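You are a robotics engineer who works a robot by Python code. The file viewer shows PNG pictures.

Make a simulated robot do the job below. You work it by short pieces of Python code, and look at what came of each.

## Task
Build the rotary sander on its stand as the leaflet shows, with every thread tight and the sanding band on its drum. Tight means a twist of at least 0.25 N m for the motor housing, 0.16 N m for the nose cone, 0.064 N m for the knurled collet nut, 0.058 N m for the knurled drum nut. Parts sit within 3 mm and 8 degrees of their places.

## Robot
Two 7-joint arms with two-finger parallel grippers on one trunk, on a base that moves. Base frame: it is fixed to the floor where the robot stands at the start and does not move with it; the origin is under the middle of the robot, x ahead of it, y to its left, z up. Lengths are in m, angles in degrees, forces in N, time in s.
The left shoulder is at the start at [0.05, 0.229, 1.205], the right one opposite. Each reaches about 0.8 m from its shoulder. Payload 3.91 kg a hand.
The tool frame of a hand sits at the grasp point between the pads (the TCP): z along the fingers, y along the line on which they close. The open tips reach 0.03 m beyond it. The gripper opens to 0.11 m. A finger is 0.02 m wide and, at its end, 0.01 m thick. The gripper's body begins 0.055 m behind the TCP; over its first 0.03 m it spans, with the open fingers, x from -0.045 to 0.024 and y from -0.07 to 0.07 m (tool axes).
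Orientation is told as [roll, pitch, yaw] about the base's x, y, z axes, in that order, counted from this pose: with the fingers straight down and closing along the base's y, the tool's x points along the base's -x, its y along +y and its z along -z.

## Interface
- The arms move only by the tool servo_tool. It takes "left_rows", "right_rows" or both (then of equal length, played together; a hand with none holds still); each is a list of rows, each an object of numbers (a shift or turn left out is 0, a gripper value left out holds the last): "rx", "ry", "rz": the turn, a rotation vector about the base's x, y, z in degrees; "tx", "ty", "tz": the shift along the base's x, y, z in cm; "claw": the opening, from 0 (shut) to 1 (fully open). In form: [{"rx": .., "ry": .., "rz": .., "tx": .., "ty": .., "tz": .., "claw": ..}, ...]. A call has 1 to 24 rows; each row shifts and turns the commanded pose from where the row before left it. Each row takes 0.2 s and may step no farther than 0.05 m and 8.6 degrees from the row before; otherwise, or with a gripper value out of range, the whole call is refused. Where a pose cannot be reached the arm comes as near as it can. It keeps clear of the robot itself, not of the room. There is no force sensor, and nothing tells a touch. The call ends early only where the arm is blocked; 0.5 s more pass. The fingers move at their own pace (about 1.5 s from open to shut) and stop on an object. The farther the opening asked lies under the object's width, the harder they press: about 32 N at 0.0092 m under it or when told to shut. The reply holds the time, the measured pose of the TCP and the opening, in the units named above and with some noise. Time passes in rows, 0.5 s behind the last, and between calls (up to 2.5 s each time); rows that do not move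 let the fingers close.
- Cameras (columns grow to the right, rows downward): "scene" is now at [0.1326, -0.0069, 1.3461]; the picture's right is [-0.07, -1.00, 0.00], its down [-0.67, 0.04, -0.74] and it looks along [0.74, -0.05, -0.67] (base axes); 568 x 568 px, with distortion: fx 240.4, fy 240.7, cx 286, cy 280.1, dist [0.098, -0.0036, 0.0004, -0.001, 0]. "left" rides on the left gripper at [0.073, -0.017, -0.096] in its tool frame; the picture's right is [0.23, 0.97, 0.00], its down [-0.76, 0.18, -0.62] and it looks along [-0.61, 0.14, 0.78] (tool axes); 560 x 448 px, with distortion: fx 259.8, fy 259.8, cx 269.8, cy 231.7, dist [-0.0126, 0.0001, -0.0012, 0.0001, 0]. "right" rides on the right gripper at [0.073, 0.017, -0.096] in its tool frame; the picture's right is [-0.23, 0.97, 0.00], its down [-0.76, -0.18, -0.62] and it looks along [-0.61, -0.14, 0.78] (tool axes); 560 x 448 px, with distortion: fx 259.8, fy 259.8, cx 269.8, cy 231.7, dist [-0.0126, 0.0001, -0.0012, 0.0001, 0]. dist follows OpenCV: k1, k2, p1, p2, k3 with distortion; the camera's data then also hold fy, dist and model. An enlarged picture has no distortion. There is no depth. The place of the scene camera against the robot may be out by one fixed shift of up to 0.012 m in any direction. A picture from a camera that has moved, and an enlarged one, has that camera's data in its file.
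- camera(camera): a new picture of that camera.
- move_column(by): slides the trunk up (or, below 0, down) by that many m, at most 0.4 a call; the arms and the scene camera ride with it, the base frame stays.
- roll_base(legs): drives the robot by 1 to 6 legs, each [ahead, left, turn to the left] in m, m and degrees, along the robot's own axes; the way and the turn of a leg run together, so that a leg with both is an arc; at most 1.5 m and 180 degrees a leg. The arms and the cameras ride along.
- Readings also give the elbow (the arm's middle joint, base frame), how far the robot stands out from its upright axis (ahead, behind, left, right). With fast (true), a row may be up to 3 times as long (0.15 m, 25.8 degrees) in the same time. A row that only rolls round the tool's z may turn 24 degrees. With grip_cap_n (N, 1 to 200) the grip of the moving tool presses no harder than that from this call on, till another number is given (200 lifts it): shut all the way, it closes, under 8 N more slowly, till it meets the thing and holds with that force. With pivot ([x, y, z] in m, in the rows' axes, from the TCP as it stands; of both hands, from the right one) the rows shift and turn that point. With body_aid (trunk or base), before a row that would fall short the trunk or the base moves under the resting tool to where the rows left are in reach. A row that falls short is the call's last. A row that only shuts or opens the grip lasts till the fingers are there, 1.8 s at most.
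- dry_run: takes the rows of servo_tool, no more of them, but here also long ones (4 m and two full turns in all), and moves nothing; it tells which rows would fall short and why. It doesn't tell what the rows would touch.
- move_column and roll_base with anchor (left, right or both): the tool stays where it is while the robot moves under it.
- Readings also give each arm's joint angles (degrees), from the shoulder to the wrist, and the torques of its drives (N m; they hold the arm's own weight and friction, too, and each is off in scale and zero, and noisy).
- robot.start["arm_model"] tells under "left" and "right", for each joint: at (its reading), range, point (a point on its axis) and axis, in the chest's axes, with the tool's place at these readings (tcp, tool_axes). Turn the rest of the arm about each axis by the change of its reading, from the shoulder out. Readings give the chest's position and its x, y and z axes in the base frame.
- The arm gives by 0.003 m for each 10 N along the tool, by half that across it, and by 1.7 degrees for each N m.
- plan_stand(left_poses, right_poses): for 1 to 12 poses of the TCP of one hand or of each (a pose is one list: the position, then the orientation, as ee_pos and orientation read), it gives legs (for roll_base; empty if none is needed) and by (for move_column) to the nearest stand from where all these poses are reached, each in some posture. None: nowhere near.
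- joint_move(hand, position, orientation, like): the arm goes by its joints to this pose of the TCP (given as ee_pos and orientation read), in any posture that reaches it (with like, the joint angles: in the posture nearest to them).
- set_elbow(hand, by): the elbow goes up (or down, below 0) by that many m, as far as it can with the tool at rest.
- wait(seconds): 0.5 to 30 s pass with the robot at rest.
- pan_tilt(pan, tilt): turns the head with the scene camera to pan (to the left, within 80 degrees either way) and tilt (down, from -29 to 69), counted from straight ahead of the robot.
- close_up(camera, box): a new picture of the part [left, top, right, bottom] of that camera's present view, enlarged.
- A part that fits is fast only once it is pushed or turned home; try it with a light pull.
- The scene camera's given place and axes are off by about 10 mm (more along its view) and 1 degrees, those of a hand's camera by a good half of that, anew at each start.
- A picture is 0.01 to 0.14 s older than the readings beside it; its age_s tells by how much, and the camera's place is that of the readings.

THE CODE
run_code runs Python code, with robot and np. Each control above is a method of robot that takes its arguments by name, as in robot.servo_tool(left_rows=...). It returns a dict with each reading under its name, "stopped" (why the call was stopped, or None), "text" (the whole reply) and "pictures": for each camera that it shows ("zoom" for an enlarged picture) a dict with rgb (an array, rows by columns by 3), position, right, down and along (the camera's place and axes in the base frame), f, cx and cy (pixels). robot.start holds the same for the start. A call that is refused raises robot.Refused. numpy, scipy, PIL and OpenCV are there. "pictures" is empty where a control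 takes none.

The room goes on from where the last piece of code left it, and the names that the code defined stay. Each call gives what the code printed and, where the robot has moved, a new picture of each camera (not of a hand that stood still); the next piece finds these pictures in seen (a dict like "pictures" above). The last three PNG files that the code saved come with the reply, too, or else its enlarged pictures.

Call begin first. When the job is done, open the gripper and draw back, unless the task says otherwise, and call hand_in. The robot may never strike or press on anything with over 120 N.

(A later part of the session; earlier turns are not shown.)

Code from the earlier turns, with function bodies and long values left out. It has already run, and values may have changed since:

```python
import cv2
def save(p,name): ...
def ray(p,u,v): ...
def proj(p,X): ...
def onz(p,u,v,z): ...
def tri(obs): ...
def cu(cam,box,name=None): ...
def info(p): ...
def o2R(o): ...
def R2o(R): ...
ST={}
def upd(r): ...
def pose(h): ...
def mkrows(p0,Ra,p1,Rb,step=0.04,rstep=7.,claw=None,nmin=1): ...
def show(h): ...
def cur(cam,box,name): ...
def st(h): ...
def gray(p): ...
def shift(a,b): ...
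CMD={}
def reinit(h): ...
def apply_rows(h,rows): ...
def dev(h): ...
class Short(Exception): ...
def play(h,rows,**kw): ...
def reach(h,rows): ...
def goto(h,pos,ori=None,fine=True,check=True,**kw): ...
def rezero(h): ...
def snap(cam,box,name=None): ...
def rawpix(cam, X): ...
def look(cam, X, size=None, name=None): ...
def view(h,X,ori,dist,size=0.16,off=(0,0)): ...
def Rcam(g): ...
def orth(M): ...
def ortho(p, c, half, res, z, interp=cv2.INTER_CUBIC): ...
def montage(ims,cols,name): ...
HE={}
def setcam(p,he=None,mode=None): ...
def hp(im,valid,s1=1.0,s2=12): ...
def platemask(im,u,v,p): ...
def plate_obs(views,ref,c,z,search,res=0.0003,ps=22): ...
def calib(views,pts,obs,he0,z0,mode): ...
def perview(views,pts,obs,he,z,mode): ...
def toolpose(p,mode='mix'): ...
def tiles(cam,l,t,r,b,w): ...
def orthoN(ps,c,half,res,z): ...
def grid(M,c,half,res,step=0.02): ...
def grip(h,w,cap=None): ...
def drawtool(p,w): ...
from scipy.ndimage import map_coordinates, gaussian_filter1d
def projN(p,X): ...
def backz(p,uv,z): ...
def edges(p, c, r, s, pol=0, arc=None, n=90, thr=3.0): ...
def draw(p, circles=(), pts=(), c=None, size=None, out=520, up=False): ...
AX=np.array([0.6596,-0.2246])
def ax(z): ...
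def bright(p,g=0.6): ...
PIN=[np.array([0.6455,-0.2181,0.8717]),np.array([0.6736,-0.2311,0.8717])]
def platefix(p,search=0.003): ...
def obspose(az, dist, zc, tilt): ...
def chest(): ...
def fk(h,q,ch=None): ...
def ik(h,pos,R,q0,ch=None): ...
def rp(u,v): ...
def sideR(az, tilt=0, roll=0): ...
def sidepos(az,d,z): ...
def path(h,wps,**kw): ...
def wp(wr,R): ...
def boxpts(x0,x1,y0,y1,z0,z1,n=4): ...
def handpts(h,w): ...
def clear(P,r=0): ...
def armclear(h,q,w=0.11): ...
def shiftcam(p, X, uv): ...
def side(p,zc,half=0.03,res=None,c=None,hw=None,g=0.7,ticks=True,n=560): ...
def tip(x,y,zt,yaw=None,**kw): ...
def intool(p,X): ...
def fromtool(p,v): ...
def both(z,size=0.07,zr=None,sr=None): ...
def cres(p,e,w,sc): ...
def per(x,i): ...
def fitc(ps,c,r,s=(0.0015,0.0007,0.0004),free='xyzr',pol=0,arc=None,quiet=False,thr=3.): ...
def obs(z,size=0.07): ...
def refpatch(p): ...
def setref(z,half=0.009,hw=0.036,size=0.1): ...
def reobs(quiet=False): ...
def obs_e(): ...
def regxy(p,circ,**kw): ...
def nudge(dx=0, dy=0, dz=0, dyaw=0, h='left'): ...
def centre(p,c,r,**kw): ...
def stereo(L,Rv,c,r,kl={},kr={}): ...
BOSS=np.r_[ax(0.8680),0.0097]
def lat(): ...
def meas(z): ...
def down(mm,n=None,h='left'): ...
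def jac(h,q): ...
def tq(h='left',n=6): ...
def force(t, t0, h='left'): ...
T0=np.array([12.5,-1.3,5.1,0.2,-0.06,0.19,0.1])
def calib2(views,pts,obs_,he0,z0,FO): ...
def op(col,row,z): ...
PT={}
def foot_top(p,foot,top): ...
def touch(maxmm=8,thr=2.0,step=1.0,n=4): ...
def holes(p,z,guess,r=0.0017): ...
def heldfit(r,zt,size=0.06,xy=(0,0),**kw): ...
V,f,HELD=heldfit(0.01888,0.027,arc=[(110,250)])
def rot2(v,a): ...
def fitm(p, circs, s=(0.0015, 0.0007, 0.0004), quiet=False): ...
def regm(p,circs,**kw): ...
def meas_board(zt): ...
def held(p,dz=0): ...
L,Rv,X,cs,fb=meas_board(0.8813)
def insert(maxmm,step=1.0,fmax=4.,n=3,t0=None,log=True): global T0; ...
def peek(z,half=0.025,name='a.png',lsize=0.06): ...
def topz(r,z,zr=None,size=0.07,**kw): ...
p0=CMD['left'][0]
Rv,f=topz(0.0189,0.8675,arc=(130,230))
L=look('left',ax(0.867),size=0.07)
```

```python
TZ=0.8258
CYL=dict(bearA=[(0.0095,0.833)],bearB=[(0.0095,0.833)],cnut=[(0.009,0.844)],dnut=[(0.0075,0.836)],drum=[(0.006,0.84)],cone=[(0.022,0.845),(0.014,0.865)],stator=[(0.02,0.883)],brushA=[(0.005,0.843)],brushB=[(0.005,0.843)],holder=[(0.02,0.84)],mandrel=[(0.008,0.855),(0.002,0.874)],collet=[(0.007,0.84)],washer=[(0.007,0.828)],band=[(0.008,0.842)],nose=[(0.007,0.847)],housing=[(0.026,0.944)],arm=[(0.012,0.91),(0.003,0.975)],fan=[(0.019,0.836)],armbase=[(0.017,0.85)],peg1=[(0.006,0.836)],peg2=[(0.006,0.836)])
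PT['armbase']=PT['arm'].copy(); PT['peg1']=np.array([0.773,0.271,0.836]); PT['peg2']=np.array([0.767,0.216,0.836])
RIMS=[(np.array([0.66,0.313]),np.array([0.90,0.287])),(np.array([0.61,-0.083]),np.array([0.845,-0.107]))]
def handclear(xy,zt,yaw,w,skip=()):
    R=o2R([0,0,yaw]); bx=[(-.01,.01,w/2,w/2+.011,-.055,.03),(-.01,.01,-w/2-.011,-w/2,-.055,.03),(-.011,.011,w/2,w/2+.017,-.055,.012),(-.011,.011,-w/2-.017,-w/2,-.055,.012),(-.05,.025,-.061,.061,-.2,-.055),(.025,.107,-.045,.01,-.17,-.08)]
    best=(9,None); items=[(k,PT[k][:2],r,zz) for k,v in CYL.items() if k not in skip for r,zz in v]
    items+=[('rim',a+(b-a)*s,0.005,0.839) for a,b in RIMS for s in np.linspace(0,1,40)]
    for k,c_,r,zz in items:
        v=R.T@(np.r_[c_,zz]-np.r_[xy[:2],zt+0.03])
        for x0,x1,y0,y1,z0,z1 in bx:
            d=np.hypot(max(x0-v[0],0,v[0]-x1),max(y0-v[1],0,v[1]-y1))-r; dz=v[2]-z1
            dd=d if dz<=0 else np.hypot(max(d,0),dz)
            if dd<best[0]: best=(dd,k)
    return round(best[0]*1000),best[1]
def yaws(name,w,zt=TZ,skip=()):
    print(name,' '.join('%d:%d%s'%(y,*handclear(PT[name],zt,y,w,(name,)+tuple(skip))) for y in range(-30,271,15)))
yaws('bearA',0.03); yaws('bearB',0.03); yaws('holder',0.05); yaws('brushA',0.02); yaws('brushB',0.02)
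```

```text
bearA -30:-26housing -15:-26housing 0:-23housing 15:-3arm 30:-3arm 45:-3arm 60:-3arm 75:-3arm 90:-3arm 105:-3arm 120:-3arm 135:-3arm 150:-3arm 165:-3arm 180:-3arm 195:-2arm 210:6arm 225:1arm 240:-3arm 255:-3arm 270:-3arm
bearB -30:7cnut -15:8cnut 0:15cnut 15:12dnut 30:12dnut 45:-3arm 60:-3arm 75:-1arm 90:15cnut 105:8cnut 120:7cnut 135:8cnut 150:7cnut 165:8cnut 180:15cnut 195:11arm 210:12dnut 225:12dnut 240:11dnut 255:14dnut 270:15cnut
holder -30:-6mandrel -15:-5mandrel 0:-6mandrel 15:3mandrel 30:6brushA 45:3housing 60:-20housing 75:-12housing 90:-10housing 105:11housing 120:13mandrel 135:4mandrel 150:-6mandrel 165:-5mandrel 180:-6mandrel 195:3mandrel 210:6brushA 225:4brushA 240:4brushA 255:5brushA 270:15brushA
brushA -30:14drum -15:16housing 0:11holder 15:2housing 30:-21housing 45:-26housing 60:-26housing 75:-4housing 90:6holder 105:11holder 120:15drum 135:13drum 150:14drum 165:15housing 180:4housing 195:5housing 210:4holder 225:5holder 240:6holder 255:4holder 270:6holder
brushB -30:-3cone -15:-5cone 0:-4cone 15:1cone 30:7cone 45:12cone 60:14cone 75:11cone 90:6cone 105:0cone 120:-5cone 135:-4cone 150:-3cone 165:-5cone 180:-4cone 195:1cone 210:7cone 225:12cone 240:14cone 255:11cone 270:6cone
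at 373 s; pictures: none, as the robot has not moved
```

```python
SAFE=0.995
def travel(x,y,yaw,z=None):
    z=z or SAFE; p0=CMD['left'][0]; y0=R2o(CMD['left'][1])[2]; y0=YAW[0]+((y0-YAW[0]+180)%360-180)
    rows=mkrows(p0,CMD['left'][1],[p0[0],p0[1],max(z+0.03,p0[2])],CMD['left'][1],step=0.03) if p0[2]<z+0.029 else []
    if rows: play('left',rows)
    p0=CMD['left'][0].copy(); n=int(np.ceil(abs(yaw-y0)/80+1e-9)); tgt=np.array([x,y,z+0.03])
    for i in range(1,n+1): goto('left',p0+(tgt-p0)*i/n,[0,0,y0+(yaw-y0)*i/n],fine=False)
    YAW[0]=yaw
YAW=[-25]
grip('left',0.03)
travel(0.767,0.058,-22); tip(0.767,0.058,0.85)
A1=look('left',PT['bearA']-[0,0,0.003])
travel(*PT['bearB'][:2],0); tip(*PT['bearB'][:2],0.85); B1=look('left',PT['bearB']-[0,0,0.003])
def radial(p,c,half=0.012,res=0.00005): return ortho(p,c,half,res,c[2])[0]
ims=[]
for p,k in((A1,'bearA'),(B1,'bearB')):
    f=fitc(p,np.r_[PT[k][:2],0.8325],0.0073,free='xyr',pol=1,s=(0.0025,0.001,0.0005)); PT[k]=f[:3]; ims.append(radial(p,f[:3]))
montage(ims,2,'a.png')
```

```text
circle [766.48  -8.69 832.5    7.3 ] n 90 inl 90 mad 0.01
circle [852.17  86.73 832.5    7.29] n 90 inl 90 mad 0.01
at 383 s; pictures: scene, left, a.png
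```

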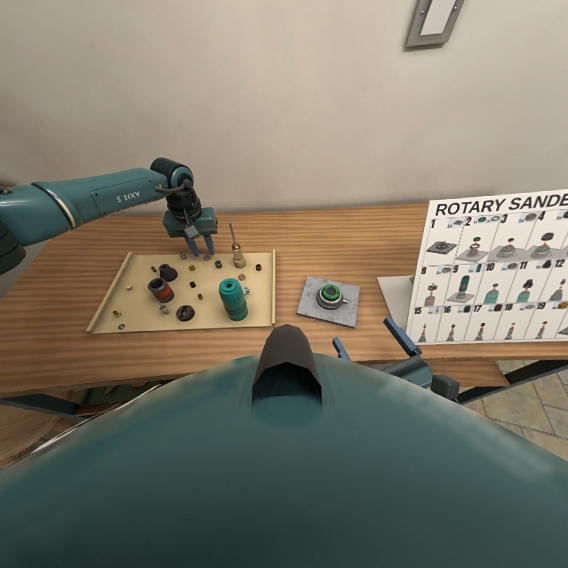

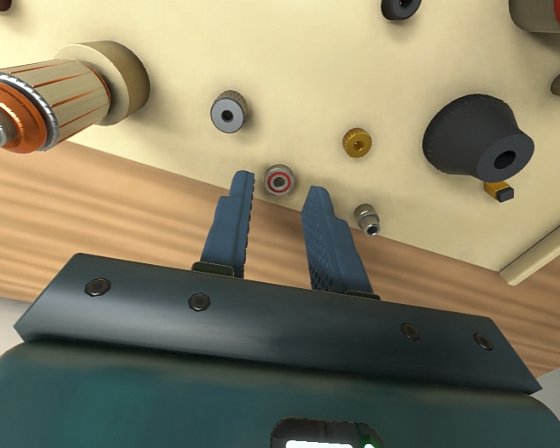

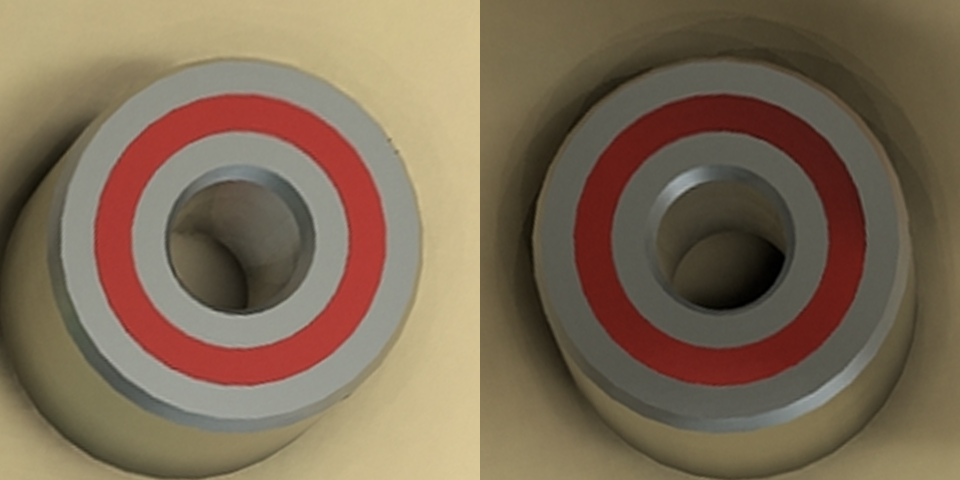

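```python
def probe(name,r,h,rb,zhover=None,size=0.05,top=None,bot=None):
    # touch the tray with the open tips, measure the part there; gives top circle and the tray's z in the commanded frame
    x,y=PT[name][:2]; tip(x,y,TZ+0.003); F=touch(thr=1.5); zc=CMD['left'][0][2]-0.03+F[2]*0.00042
    V=look('left',np.r_[x,y,TZ+h/2],size=size); zt=fromtool(V,[0,0,0.03])[2]
    top=dict(top or {}); top.setdefault('s',(0.002,0.001,0.0005)); bot=dict(bot or dict(arc=(-70,70)))
    a=fitc(V,np.r_[x,y,zt+h],r,free='xyr',**top); b=fitc(V,np.r_[a[:2],zt],rb,free='xyr',s=(0.0015,0.0008,0.0004),**bot)
    print('tray z',zc); return V,a,b,zc
V,a,b,zc=probe('bearB',0.0073,0.0062,0.0094,top=dict(pol=1))
o=fitc(V,np.r_[a[:2],a[2]-0.0004],0.0094,free='xyr',arc=(100,260),s=(0.0006,0.0004))
save(draw(V,[a,b,o],c=a[:3]-[0,0,0.003],size=0.03,up=True),'a.png')
```

```text
touch after 3.0 F [0.3 0.3 2.1] tip z cmd 825.8
circle [851.31  86.94 832.     7.23] n 90 inl 90 mad 0.01
circle [851.37  86.93 825.8    9.26] n 35 inl 31 mad 0.025
tray z 0.8266696586117089
circle [851.08  86.9  831.6    9.44] n 40 inl 37 mad 0.028
at 391 s; pictures: scene, left, a.png
```

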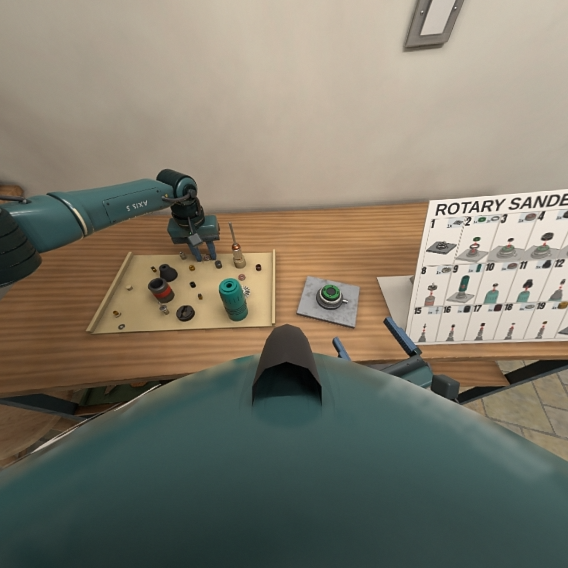

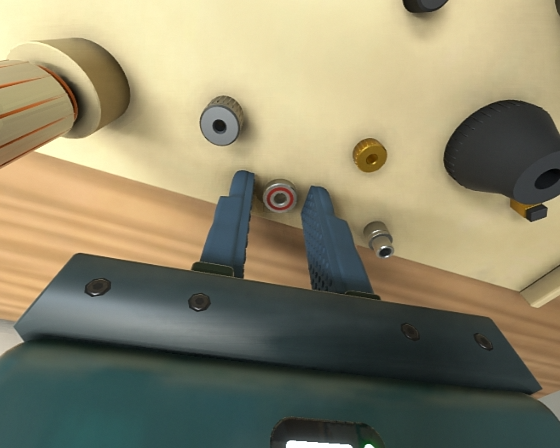

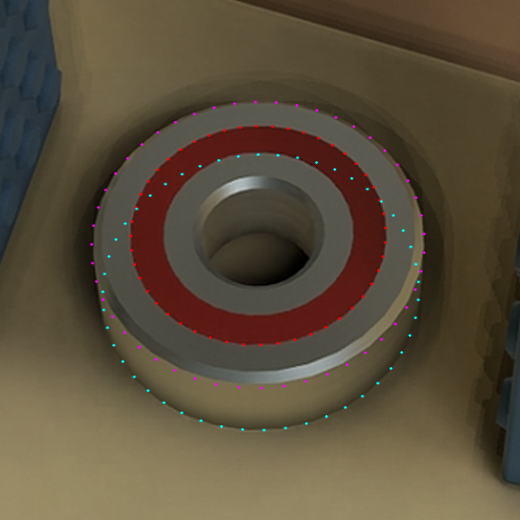

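```python
tip(a[0],a[1],zc+0.003); V,f,v=heldfit(0.00723,0.027,size=0.04,pol=1)
print(grip('left',0.007,cap=15)); down(-10,2); V,f,HELD=heldfit(0.00723,v[2],size=0.04,pol=1)
travel(*AX,-5); tip(*AX,0.885)
BOARD=[(0.8643,0.0198,dict(pol=1,arc=(-60,60),thr=1)),(0.868,0.00975,dict(pol=1,arc=(-70,70),thr=1))]
L=look('left',ax(0.875),size=0.06); reobs(); Rv=obs(0.878,0.06); cs=regm(L,BOARD); print((held(L)-ax(0))*1000)
X,fa,fb=stereo(L,Rv,ax(0.888),0.00723,dict(pol=1),dict(s=(0.003,0.001,0.0005),pol=1))
montage([draw(bright(L),cs+[fa],PIN,c=ax(0.877),size=0.05,out=480,up=True),draw(bright(Rv),[fb,BOSS],PIN,c=ax(0.88),size=0.045,out=480)],2,'a.png')
```

```text
circle [851.95  87.13 832.88   7.23] n 90 inl 90 mad 0.01
in tool [-0.53  0.23 26.79] w 0.0299
0.0179
circle [852.01  86.73 842.9    7.23] n 90 inl 90 mad 0.009
in tool [-0.57 -0.16 26.78] w 0.0179
observer drift mm -0.21 -0.15 cc 0.79
axis off [ 0.32 -0.05] [25, 34] inl 41 mad 0.047
[  0.2633  -0.2791 888.2238]
circle [ 660.01 -224.86  888.      7.23] n 90 inl 90 mad 0.014
circle [ 657.81 -222.57  888.      7.32] n 59 inl 39 mad 0.095
part [ 659.5  -223.51  887.8 ] offset [-0.1   1.09] miss 1.46 tool [ 0.24  1.19 27.19]
at 399 s; pictures: scene, left, a.png
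```

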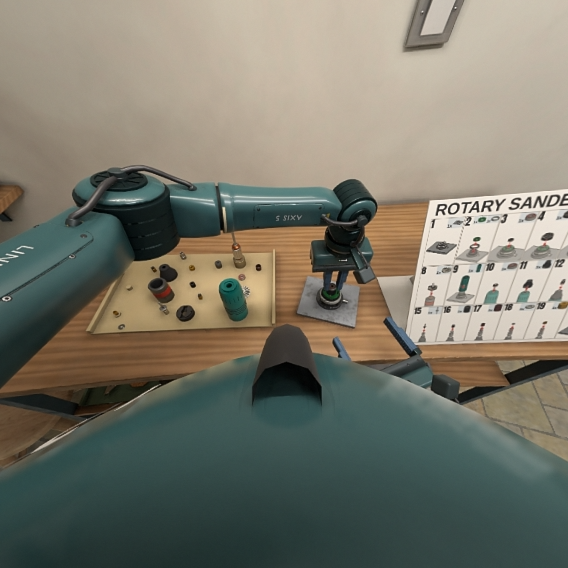

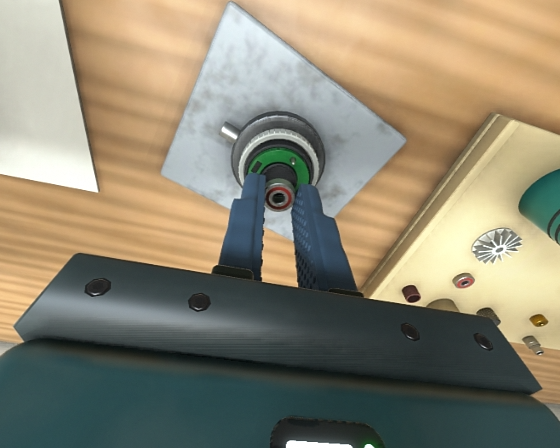

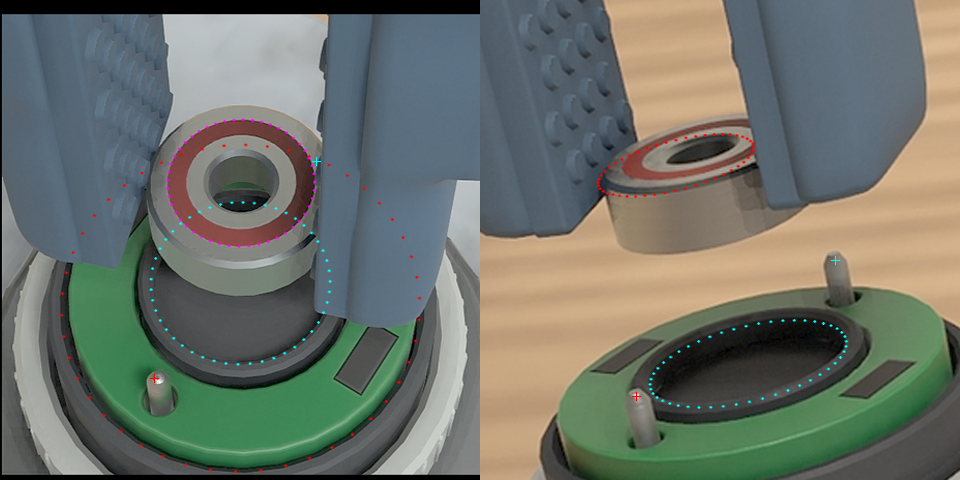

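```python
def along_fit(Rv,L,X,circs,rng=0.003):
    # slide X along the left camera's ray and across it; score the edges of circles (dz,r,arc) in the side picture
    o=L['position']; d=(X-o)/(X[2]-o[2]); best=[]
    if '_b' not in Rv: Rv['_b']=cv2.GaussianBlur(np.sqrt(Rv['rgb'].astype(np.float32))*16,(0,0),0.6)
    B=Rv['_b']; az=np.arctan2(Rv['position'][1]-X[1],Rv['position'][0]-X[0]); e=obs_e()
    dzs=np.arange(-rng,rng+1e-9,0.00005); dss=np.arange(-0.001,0.00101,0.0001); S=np.zeros((len(dzs),len(dss)))
    C=X+dzs[:,None,None]*d+dss[None,:,None]*e
    for dz,r,arc in circs:
        a=az+np.radians(np.concatenate([np.arange(a0,a1,5.) for a0,a1 in (arc if isinstance(arc,list) else [arc])]))
        off=np.c_[r*np.cos(a),r*np.sin(a),np.full(len(a),dz)]; u=projN(Rv,X+off); t=projN(Rv,X+np.c_[r*np.cos(a+.01),r*np.sin(a+.01),np.full(len(a),dz)])-u
        nrm=np.c_[t[:,1],-t[:,0]]/np.linalg.norm(t,axis=1)[:,None]; U=projN(Rv,C[:,:,None,:]+off)
        g=np.stack([map_coordinates(B[...,k],[U[...,1]+nrm[:,1],U[...,0]+nrm[:,0]],order=1)-map_coordinates(B[...,k],[U[...,1]-nrm[:,1],U[...,0]-nrm[:,0]],order=1) for k in range(3)],-1)
        S+=np.sqrt(np.linalg.norm(g,axis=-1)).sum(-1)
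    i,j=np.unravel_index(S.argmax(),S.shape); Y=X+dzs[i]*d
    print('part z %.2f offset'%(Y[2]*1000),((Y[:2]-AX)*1000).round(2),'side says s %+.2f more'%(dss[j]*1000),'dz %.2f'%(dzs[i]*1000)); return Y,C[i,j]
def measure(ref,circs,size=0.06,zl=None,show_=True,half=0.02,rng=0.002):
    pos,R=CMD['left']; z=(pos+R@HELD)[2]; zl=zl or (z+ref[-1][0])/2
    L=look('left',ax(zl),size=size); Rv=obs(zl,size); cs=regm(L,ref); X=held(L)
    Y,Y2=along_fit(Rv,L,X,circs,rng)
    if show_: montage([draw(bright(L),cs+[np.r_[Y+[0,0,dz],r] for dz,r,_ in circs],c=ax(zl),size=size*0.8,out=480,up=True),draw(bright(Rv),cs+[np.r_[Y2+[0,0,dz],r] for dz,r,_ in circs],c=ax(zl),size=size*0.75,out=480)],2,'a.png')
    return Y,L,Rv
BEAR=[(0,0.00723,(-120,120)),(0,0.0054,(-120,120)),(-0.0062,0.00926,(-60,60))]
play('left',[dict(tx=-0.03,ty=0.03,tz=-0.5),dict(tz=-0.7)])
Y,L,Rv=measure([(0.8643,0.0198,dict(pol=1,arc=(-60,60),thr=1)),(0.8673,0.0119,dict(pol=1,arc=(-60,60),thr=1))][:1],BEAR)
```

```text
axis off [0.53 0.16] [30] inl 27 mad 0.042
part z 876.97 offset [-0.69 -0.23] side says s -0.30 more dz 0.75
at 400 s; pictures: scene, left, a.png
```

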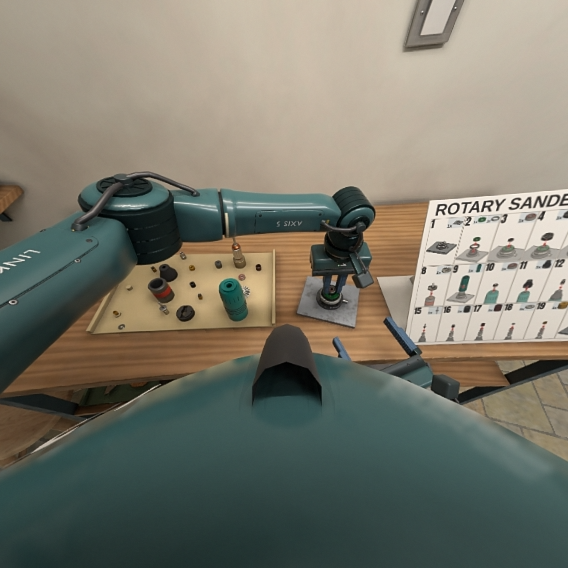

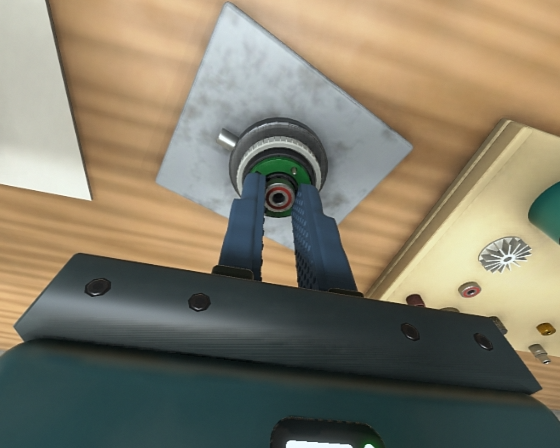

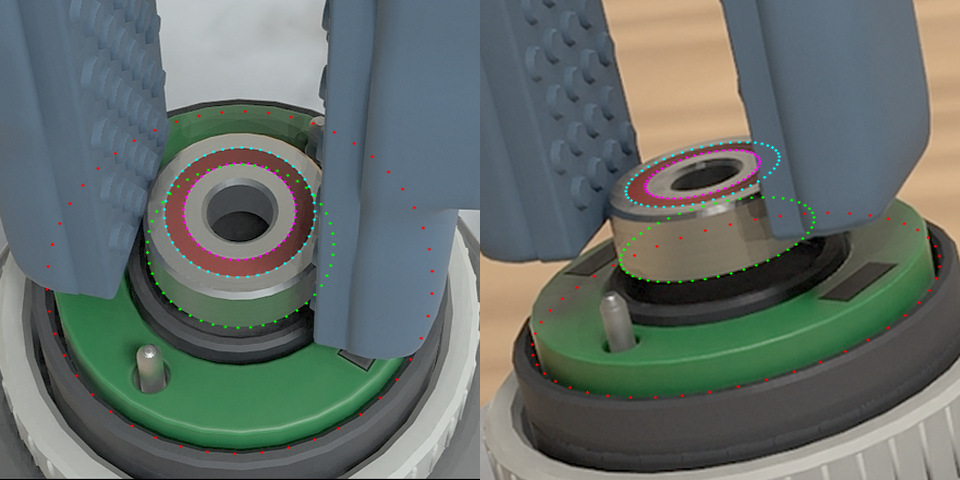

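```python
RW=[(0.8643,0.0198,dict(pol=1,arc=(-60,60),thr=1))]
play('left',[dict(tx=0.06,ty=0.0,tz=-0.2)])
Y,L,Rv=measure(RW,BEAR,show_=False)
if np.linalg.norm(Y[:2]-AX)<0.0006: insert(8,fmax=8)
Y,L,Rv=measure(RW,BEAR,rng=0.005)
```

```text
axis off [0.06 0.13] [29] inl 22 mad 0.052
part z 874.57 offset [ 0.61 -0.15] side says s -0.30 more dz 0.35
axis off [0.06 0.13] [29] inl 22 mad 0.054
part z 874.57 offset [ 0.61 -0.15] side says s -0.30 more dz 0.35
at 400 s; pictures: scene, a.png
```

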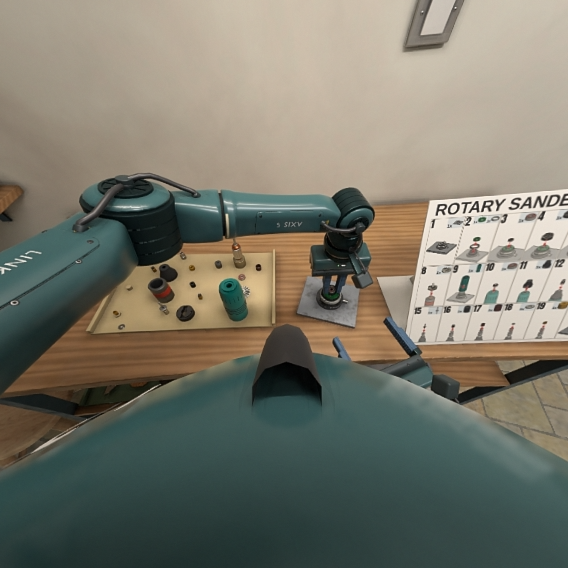

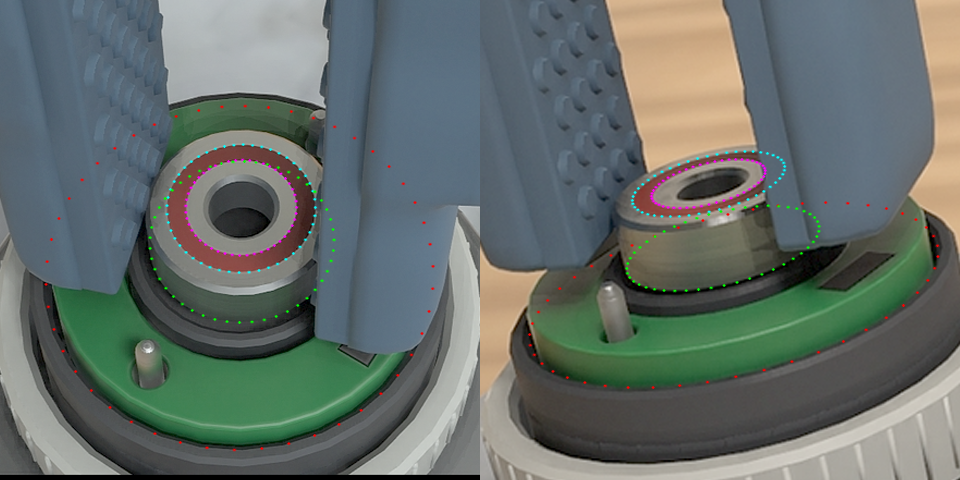

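```python
import io,contextlib
def quiet(f,*a,**k):
    with contextlib.redirect_stdout(io.StringIO()): return f(*a,**k)
play('left',[dict(tz=0.2)])
cum=0
for s in [1]*6+[-1]*6:
    play('left',[dict(ry=0.2*s)]); cum+=0.2*s
    Y,L,Rv=quiet(measure,RW,BEAR,show_=False); print(round(cum,1),((Y-ax(0))*1000).round(2),R2o(toolpose(L,'pic')[1]).round(2),ST['left_joint angles'])
save(np.zeros((8,8,3),np.uint8),'a.png')
```

```text
0.2 [  0.44  -0.29 876.67] [-0.28  0.   -4.87] [79.3, -5.7, -97.8, 69.2, -97.7, 79.8, -100.7]
0.4 [  0.51  -0.19 876.57] [-0.28  0.   -4.86] [79.3, -5.7, -97.8, 69.2, -97.7, 79.8, -100.7]
0.6 [  0.2    0.1  876.57] [-0.25  0.53 -4.98] [79.2, -5.7, -97.6, 68.8, -97.3, 80.0, -101.2]
0.8 [  0.15   0.03 876.52] [-0.26  0.53 -4.98] [79.2, -5.7, -97.6, 68.8, -97.3, 80.0, -101.1]
1.0 [  0.23   0.04 876.67] [-0.19  0.87 -4.99] [79.1, -5.8, -97.5, 68.3, -96.9, 80.2, -101.6]
1.2 [  0.02  -0.1  876.57] [-0.19  0.92 -5.  ] [79.1, -5.9, -97.5, 68.3, -96.9, 80.2, -101.6]
1.0 [ -0.01  -0.06 876.52] [-0.19  0.92 -5.01] [79.1, -5.9, -97.5, 68.3, -96.9, 80.2, -101.6]
0.8 [ -0.15   0.06 876.42] [-0.24  0.43 -5.05] [79.2, -5.8, -97.6, 68.8, -97.3, 80.0, -101.2]
0.6 [  0.07   0.06 876.42] [-0.25  0.38 -5.03] [79.2, -5.7, -97.7, 68.8, -97.3, 79.9, -101.1]
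0.4 [  0.08   0.03 876.52] [-0.25  0.38 -5.03] [79.2, -5.7, -97.6, 68.8, -97.3, 79.9, -101.1]
0.2 [ -0.19  -0.11 876.32] [-0.23 -0.13 -5.06] [79.3, -5.6, -97.8, 69.4, -97.7, 79.7, -100.6]
0.0 [  0.06  -0.03 876.42] [-0.22 -0.15 -5.07] [79.3, -5.6, -97.8, 69.4, -97.7, 79.7, -100.6]
at 405 s; pictures: scene, a.png
```

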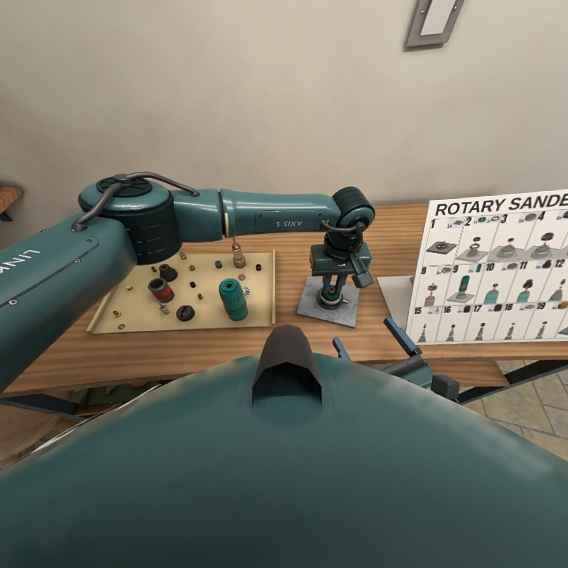

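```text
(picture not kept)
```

```python
insert(9,fmax=8)
Y,L,Rv=measure(RW,BEAR,rng=0.005)
```

```text
1:(-0.0,0.0,0.3) 2:(-0.0,-0.1,-0.5) 3:(0.1,0.1,-0.2) 4:(0.1,-0.0,0.6) 5:(0.1,-0.2,-0.4) 6:(0.2,-0.0,2.9) 7:(0.1,0.4,5.4) 8:(0.1,0.7,7.0) 9:(-0.2,1.2,9.0)
tip z cmd 864.0 dev [-0.1  0.3  5.5]
axis off [-0.91 -0.19] [30] inl 25 mad 0.039
part z 871.77 offset [-0.93 -0.29] side says s +0.30 more dz 4.55
at 419 s; pictures: scene, right, left, a.png
```

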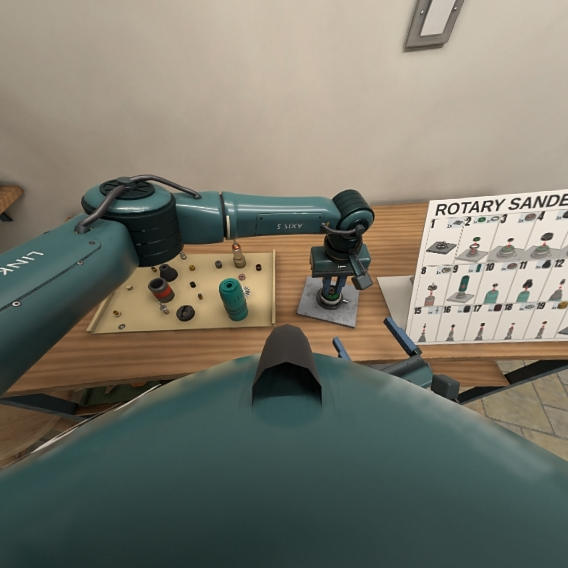

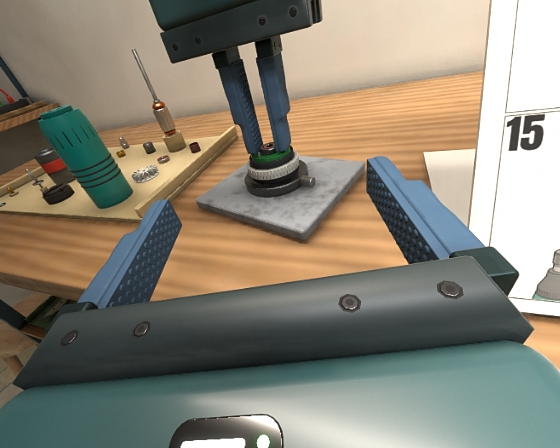

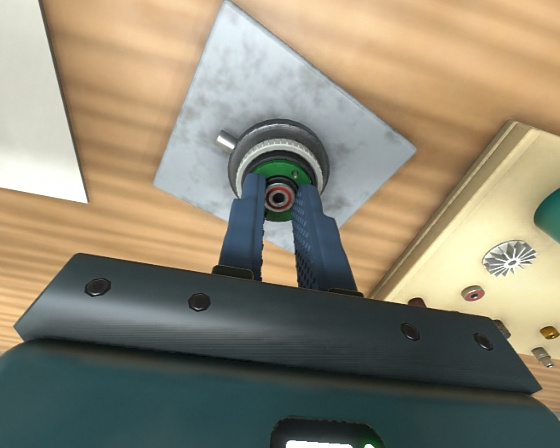

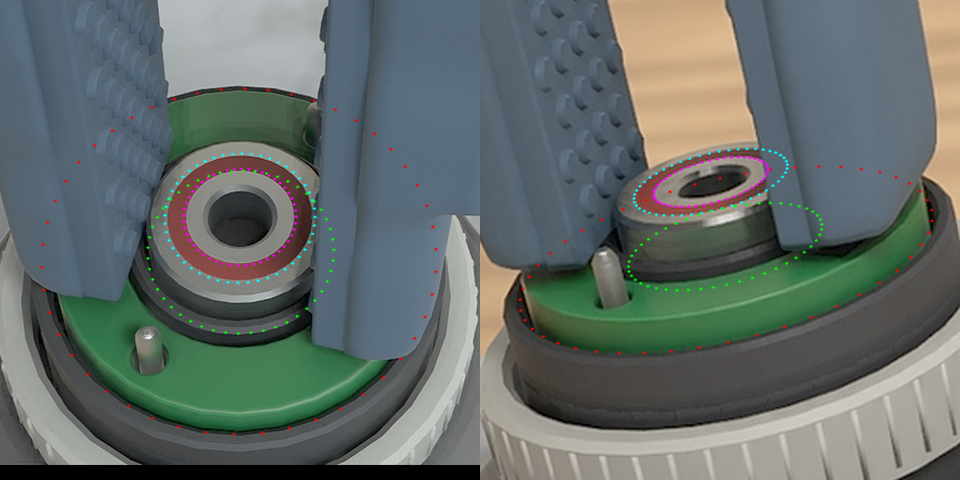

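```python
def pull(steps):
    out=[]
    for d in steps: down(-d,1); F=force(tq(n=4),T0); out.append('%+.0f:(%.1f,%.1f,%.1f)'%(d,*F))
    print(' '.join(out),dev('left')[:3].round(1))
down(1); print(force(tq(),T0)); pull([4,1,1]); reobs(); Y,L,Rv=measure(RW,BEAR,rng=0.005,show_=False)
insert(5,fmax=4,t0=T0); down(-1); grip('left',0.026); down(-25,3)
Rv=obs(0.87,0.06); Y,_=along_fit(Rv,dict(position=ax(1.0)),ax(0.872),BEAR)
L=look('left',ax(0.87),size=0.06); montage([draw(bright(L),c=ax(0.87),size=0.05,out=440,up=True),side(Rv,0.868,0.022,n=440)],2,'a.png')
```

```text
[-0.2003  1.638  10.8983]
+4:(0.1,0.0,2.9) +1:(-0.2,0.0,0.2) +1:(-0.1,-0.1,0.2) [-0.1  0.7  1.9]
observer drift mm -0.01 -0.14 cc 0.78
axis off [0.6  0.12] [30] inl 24 mad 0.055
part z 872.72 offset [-0.03 -0.16] side says s -0.30 more dz 0.50
1:(0.1,0.2,-0.1) 2:(0.1,0.3,2.5) 3:(-0.2,0.8,4.6)
tip z cmd 866.0 dev [-1.1 -0.2  3.8]
part z 871.70 offset [0. 0.] side says s +0.10 more dz -0.30
at 432 s; pictures: scene, right, left, a.png
```

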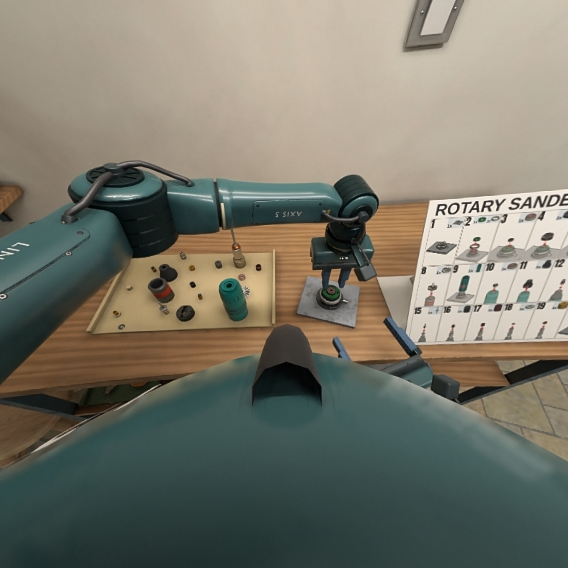

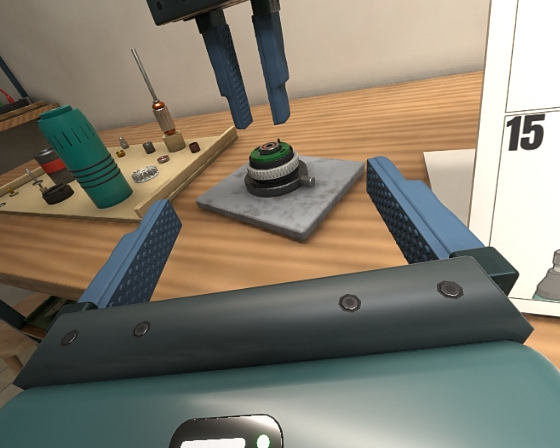

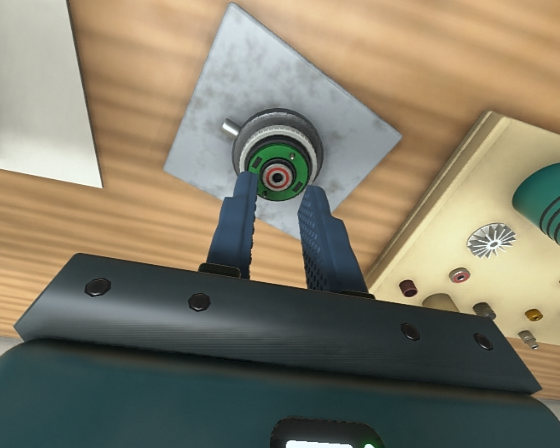

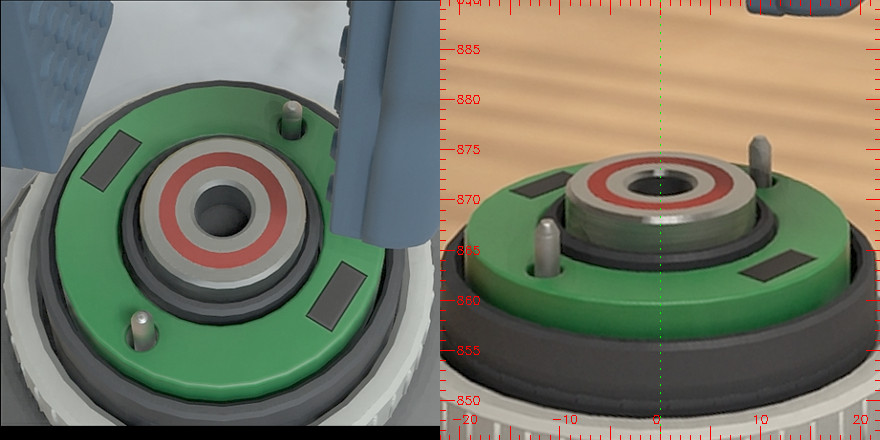

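```python
print([(y,handclear(PT['holder'],TZ,y,0.048,('holder',))) for y in range(105,130,4)])
grip('left',0.048); travel(*PT['holder'][:2],116); tip(*PT['holder'][:2],0.86)
V=look('left',PT['holder']-[0,0,0.006],size=0.06)
f=fitc(V,np.r_[PT['holder'][:2],0.837],0.019,free='xyr',s=(0.003,0.001,0.0005),arc=(90,270))
save(draw(bright(V,0.5),[f],c=f[:3],size=0.055,out=600,up=True),'a.png')
```

```text
[(105, (11, 'housing')), (109, (19, 'housing')), (113, (17, 'mandrel')), (117, (15, 'mandrel')), (121, (13, 'mandrel')), (125, (11, 'mandrel')), (129, (8, 'mandrel'))]
circle [672.5  127.77 837.    17.95] n 43 inl 26 mad 0.088
at 440 s; pictures: scene, left, a.png
```

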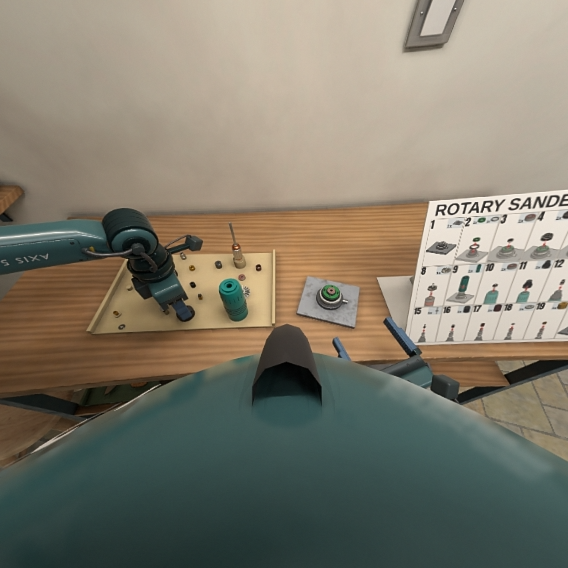

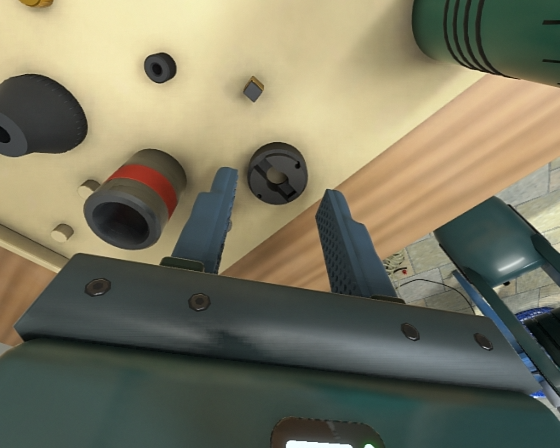

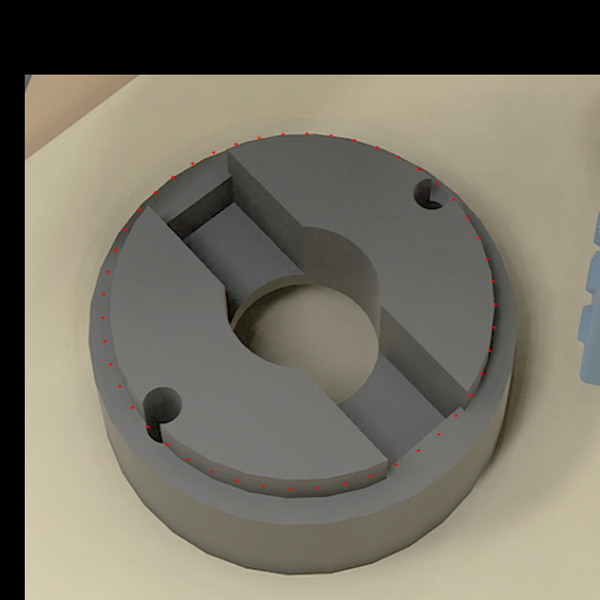

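```python
fb_=fitc(V,np.r_[0.6735,0.127,TZ],0.019,free='xyr',s=(0.003,0.001,0.0005),arc=(-70,70))
PT['holder'][:2]=fb_[:2]
V,a,b,zc=probe('holder',0.017,0.015,0.019,size=0.06,top=dict(arc=(130,230),s=(0.001,0.0005)))
zt=b[2]
for h in(0.014,0.015,0.016): fitc(V,np.r_[b[:2],zt+h],0.0168,free='xyr',s=(0.001,0.0005),arc=[(-40,10),(150,210)],thr=1.5)
save(draw(bright(V,0.5),[a,b],c=b[:3]+[0,0,0.008],size=0.05,out=700,up=True),'a.png')
```

```text
circle [674.05 126.41 825.8   19.32] n 35 inl 34 mad 0.021
touch after 4.0 F [-0.5  0.7  4.6] tip z cmd 824.8
fit: no edges
circle [674.93 125.11 824.8   19.1 ] n 30 inl 29 mad 0.024
tray z 0.8267148897903288
circle [674.29 125.79 838.8   16.91] n 20 inl 19 mad 0.016
circle [674.65 125.45 839.8   16.92] n 28 inl 27 mad 0.02
circle [675.09 124.96 840.8   16.77] n 28 inl 27 mad 0.02
at 449 s; pictures: scene, left, a.png
```

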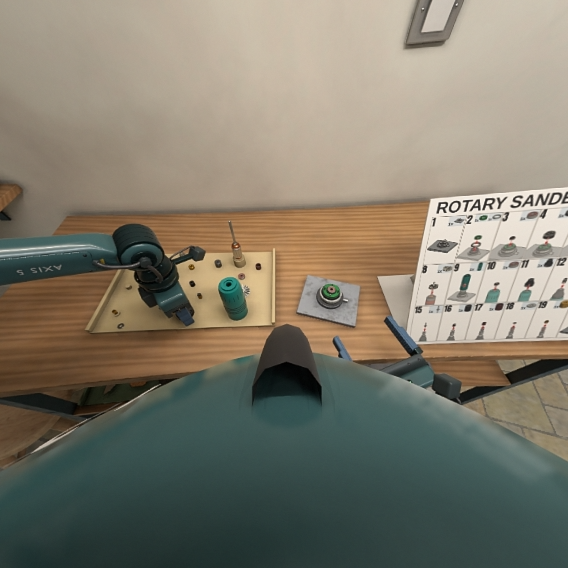

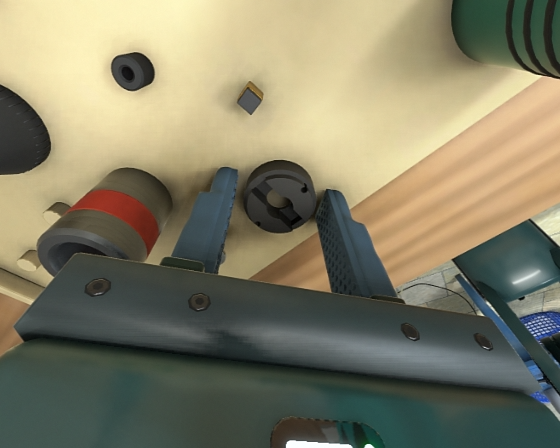

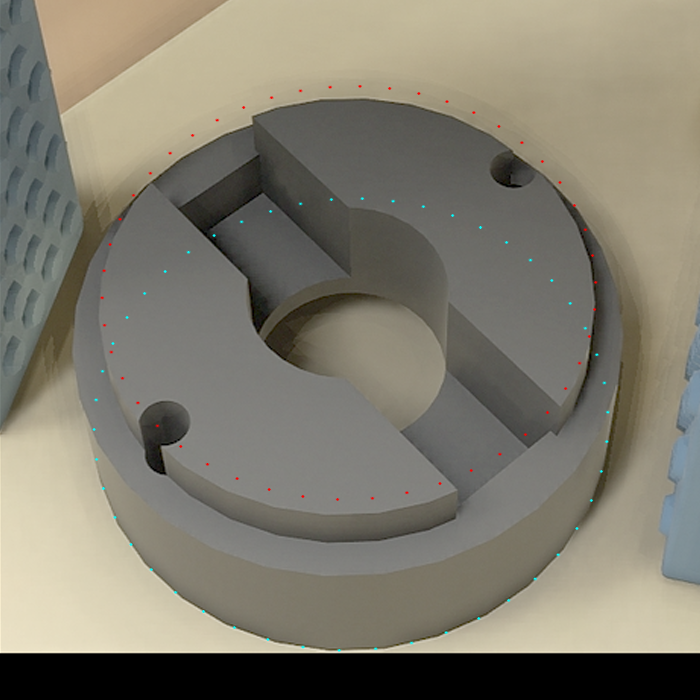

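```python
def undraw(p,c,size,out,up,uv):
    uv=np.array(uv,float); uv=(out-1)-uv if up else uv
    u=proj(p,c); w=size*p['f']/((np.array(c)-p['position'])@p['along']); return u-w/2+uv*w/out
cc=b[:3]+[0,0,0.008]; hc=np.array([0.67492,0.12515]); ztop=zt+0.0156
def pt(uv,z): return onz(V,*undraw(V,cc,0.05,700,True,uv),z)
Hs=holes(V,ztop,[pt((512,170),ztop),pt((165,423),ztop)])
ha=np.arctan2(*(Hs[0]-Hs[1])[[1,0]]); M2=np.array([[np.cos(ha),np.sin(ha)],[-np.sin(ha),np.cos(ha)]])
def loc(uv,h): return (M2@(pt(uv,zt+h)[:2]-hc)*1000).round(2)
print('top',[loc(u,0.0156) for u in[(254,116),(149,181),(561,404),(457,490),(351,208),(447,302),(247,280),(341,377)]])
for h in(0.011,0.012,0.013): print(h,[loc(u,h) for u in[(258,156),(181,207),(551,432),(457,503)]])
for h in(0.006,0.007,0.008): print(h,[loc(u,h) for u in[(261,192),(351,277),(446,374)]])
print(intool(V,np.r_[hc,ztop]))
HOLD=[(0,0.01683,[(-45,15),(140,215)]),(-0.0156,0.0191,(-60,60))]
tip(*hc,zc+0.004); print(grip('left',0.025,cap=15)); down(-10,2)
V,f,HELD=heldfit(0.01683,0.0184,size=0.06,arc=[(-40,10),(150,210),(215,270)],thr=1.5,s=(0.0015,0.0008,0.0004))
u=np.array([np.cos(ha),np.sin(ha),0])*0.0155
Hs=holes(V,f[2],[f[:3]+u,f[:3]-u]); Ht=[intool(V,h) for h in Hs]; print(np.array(Ht)*1000)
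save(draw(bright(V,0.5),[f],Hs,c=f[:3],size=0.05,out=440,up=True),'a.png')
```

```text
circle [677.48 140.54 840.4    1.64] n 85 inl 75 mad 0.022
circle [672.32 109.79 840.4    1.66] n 85 inl 80 mad 0.009
spacing 31.176933799453952 angle 80.47652724287548 mid [674.9012 125.1647 840.4   ]
top [array([ 4.71, 16.06]), array([-4.6 , 16.37]), array([  4.76, -16.09]), array([ -4.56, -16.18]), array([4.67, 5.06]), array([ 4.48, -5.26]), array([-4.62,  5.15]), array([-4.74, -4.98])]
0.011 [array([ 4.62, 15.89]), array([-2.57, 15.95]), array([  4.82, -15.48]), array([ -3.51, -15.18])]
0.012 [array([ 4.19, 15.26]), array([-2.94, 15.32]), array([  4.39, -15.84]), array([ -3.87, -15.54])]
0.013 [array([ 3.76, 14.63]), array([-3.31, 14.69]), array([  3.95, -16.2 ]), array([ -4.23, -15.91])]
0.006 [array([ 4.77, 16.17]), array([4.89, 5.61]), array([ 4.6 , -5.27])]
0.007 [array([ 4.36, 15.57]), array([4.48, 5.09]), array([ 4.19, -5.7 ])]
0.008 [array([ 3.94, 14.96]), array([4.06, 4.57]), array([ 3.77, -6.13])]
[ 0.0015 -0.0002  0.0144]
0.0381
circle [678.41 122.37 858.31  16.83] n 40 inl 25 mad 0.079
in tool [ 4.04 -1.92 12.4 ] w 0.0379
circle [679.95 137.34 858.31   1.48] n 88 inl 60 mad 0.037
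circle [676.77 107.77 858.31   2.32] n 47 inl 38 mad 0.056
spacing 29.736824841732673 angle 83.85867582300901 mid [678.3557 122.5553 858.3149]
[[-8.7602 -9.8296 12.4185]
 [16.4522  5.9379 12.3781]]
at 452 s; pictures: scene, left, a.png
```

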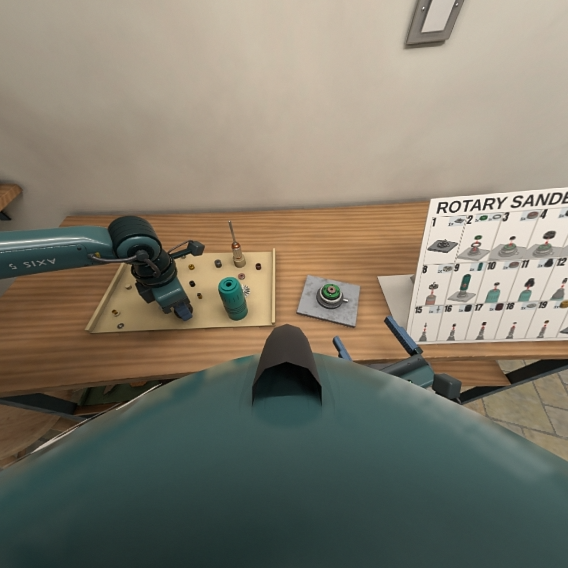

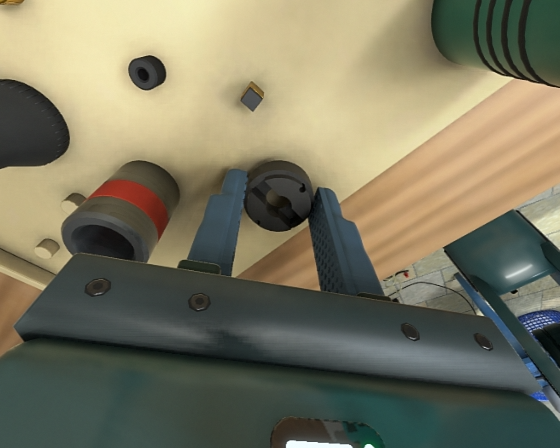

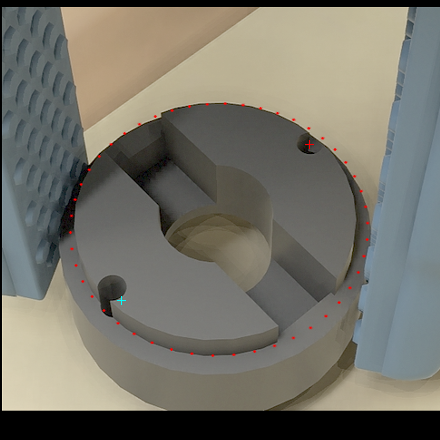

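```python
def pt2(uv,z): return onz(V,*undraw(V,f[:3],0.05,440,True,uv),z)
zz=fromtool(V,[0,0,0.0184])[2]
Hs=holes(V,zz,[pt2((310,142),zz),pt2((112,288),zz)],r=0.00165)
k=31.15/np.linalg.norm(Hs[0]-Hs[1])/1000; Hs=[V['position']+(h-V['position'])*k for h in Hs]
Ht=[intool(V,h) for h in Hs]; HELD=(Ht[0]+Ht[1])/2; print(HELD*1000)
def toolang(v): 
    d=o2R([0,0,0])@v; return np.degrees(np.arctan2(d[1],d[0]))
yaw=(155.2-toolang(Ht[0]-Ht[1]))%180; print(yaw)
travel(*AX,yaw); tip(*AX,0.881,yaw); reobs()
HOLD=[(0,0.01683,[(-45,15),(140,215)]),(-0.0156,0.0191,(-60,60)),(-0.0046,0.0191,(-60,60)),(0,0.0069,(0,360))]
Y,L,Rv=measure(RW,HOLD,size=0.075)
```

```text
circle [677.49 141.04 852.31   1.55] n 84 inl 60 mad 0.041
circle [672.25 110.39 852.31   1.66] n 86 inl 82 mad 0.009
spacing 31.09596051158745 angle 80.29917525672958 mid [674.8737 125.7179 852.3149]
[-0.6401 -0.1517 18.6023]
10.780716778563544
observer drift mm -0.06 0.14 cc 0.8
axis off [1.39 0.32] [30] inl 26 mad 0.051
part z 893.95 offset [-1.61 -0.83] side says s -0.30 more dz 1.55
at 459 s; pictures: scene, left, a.png
```

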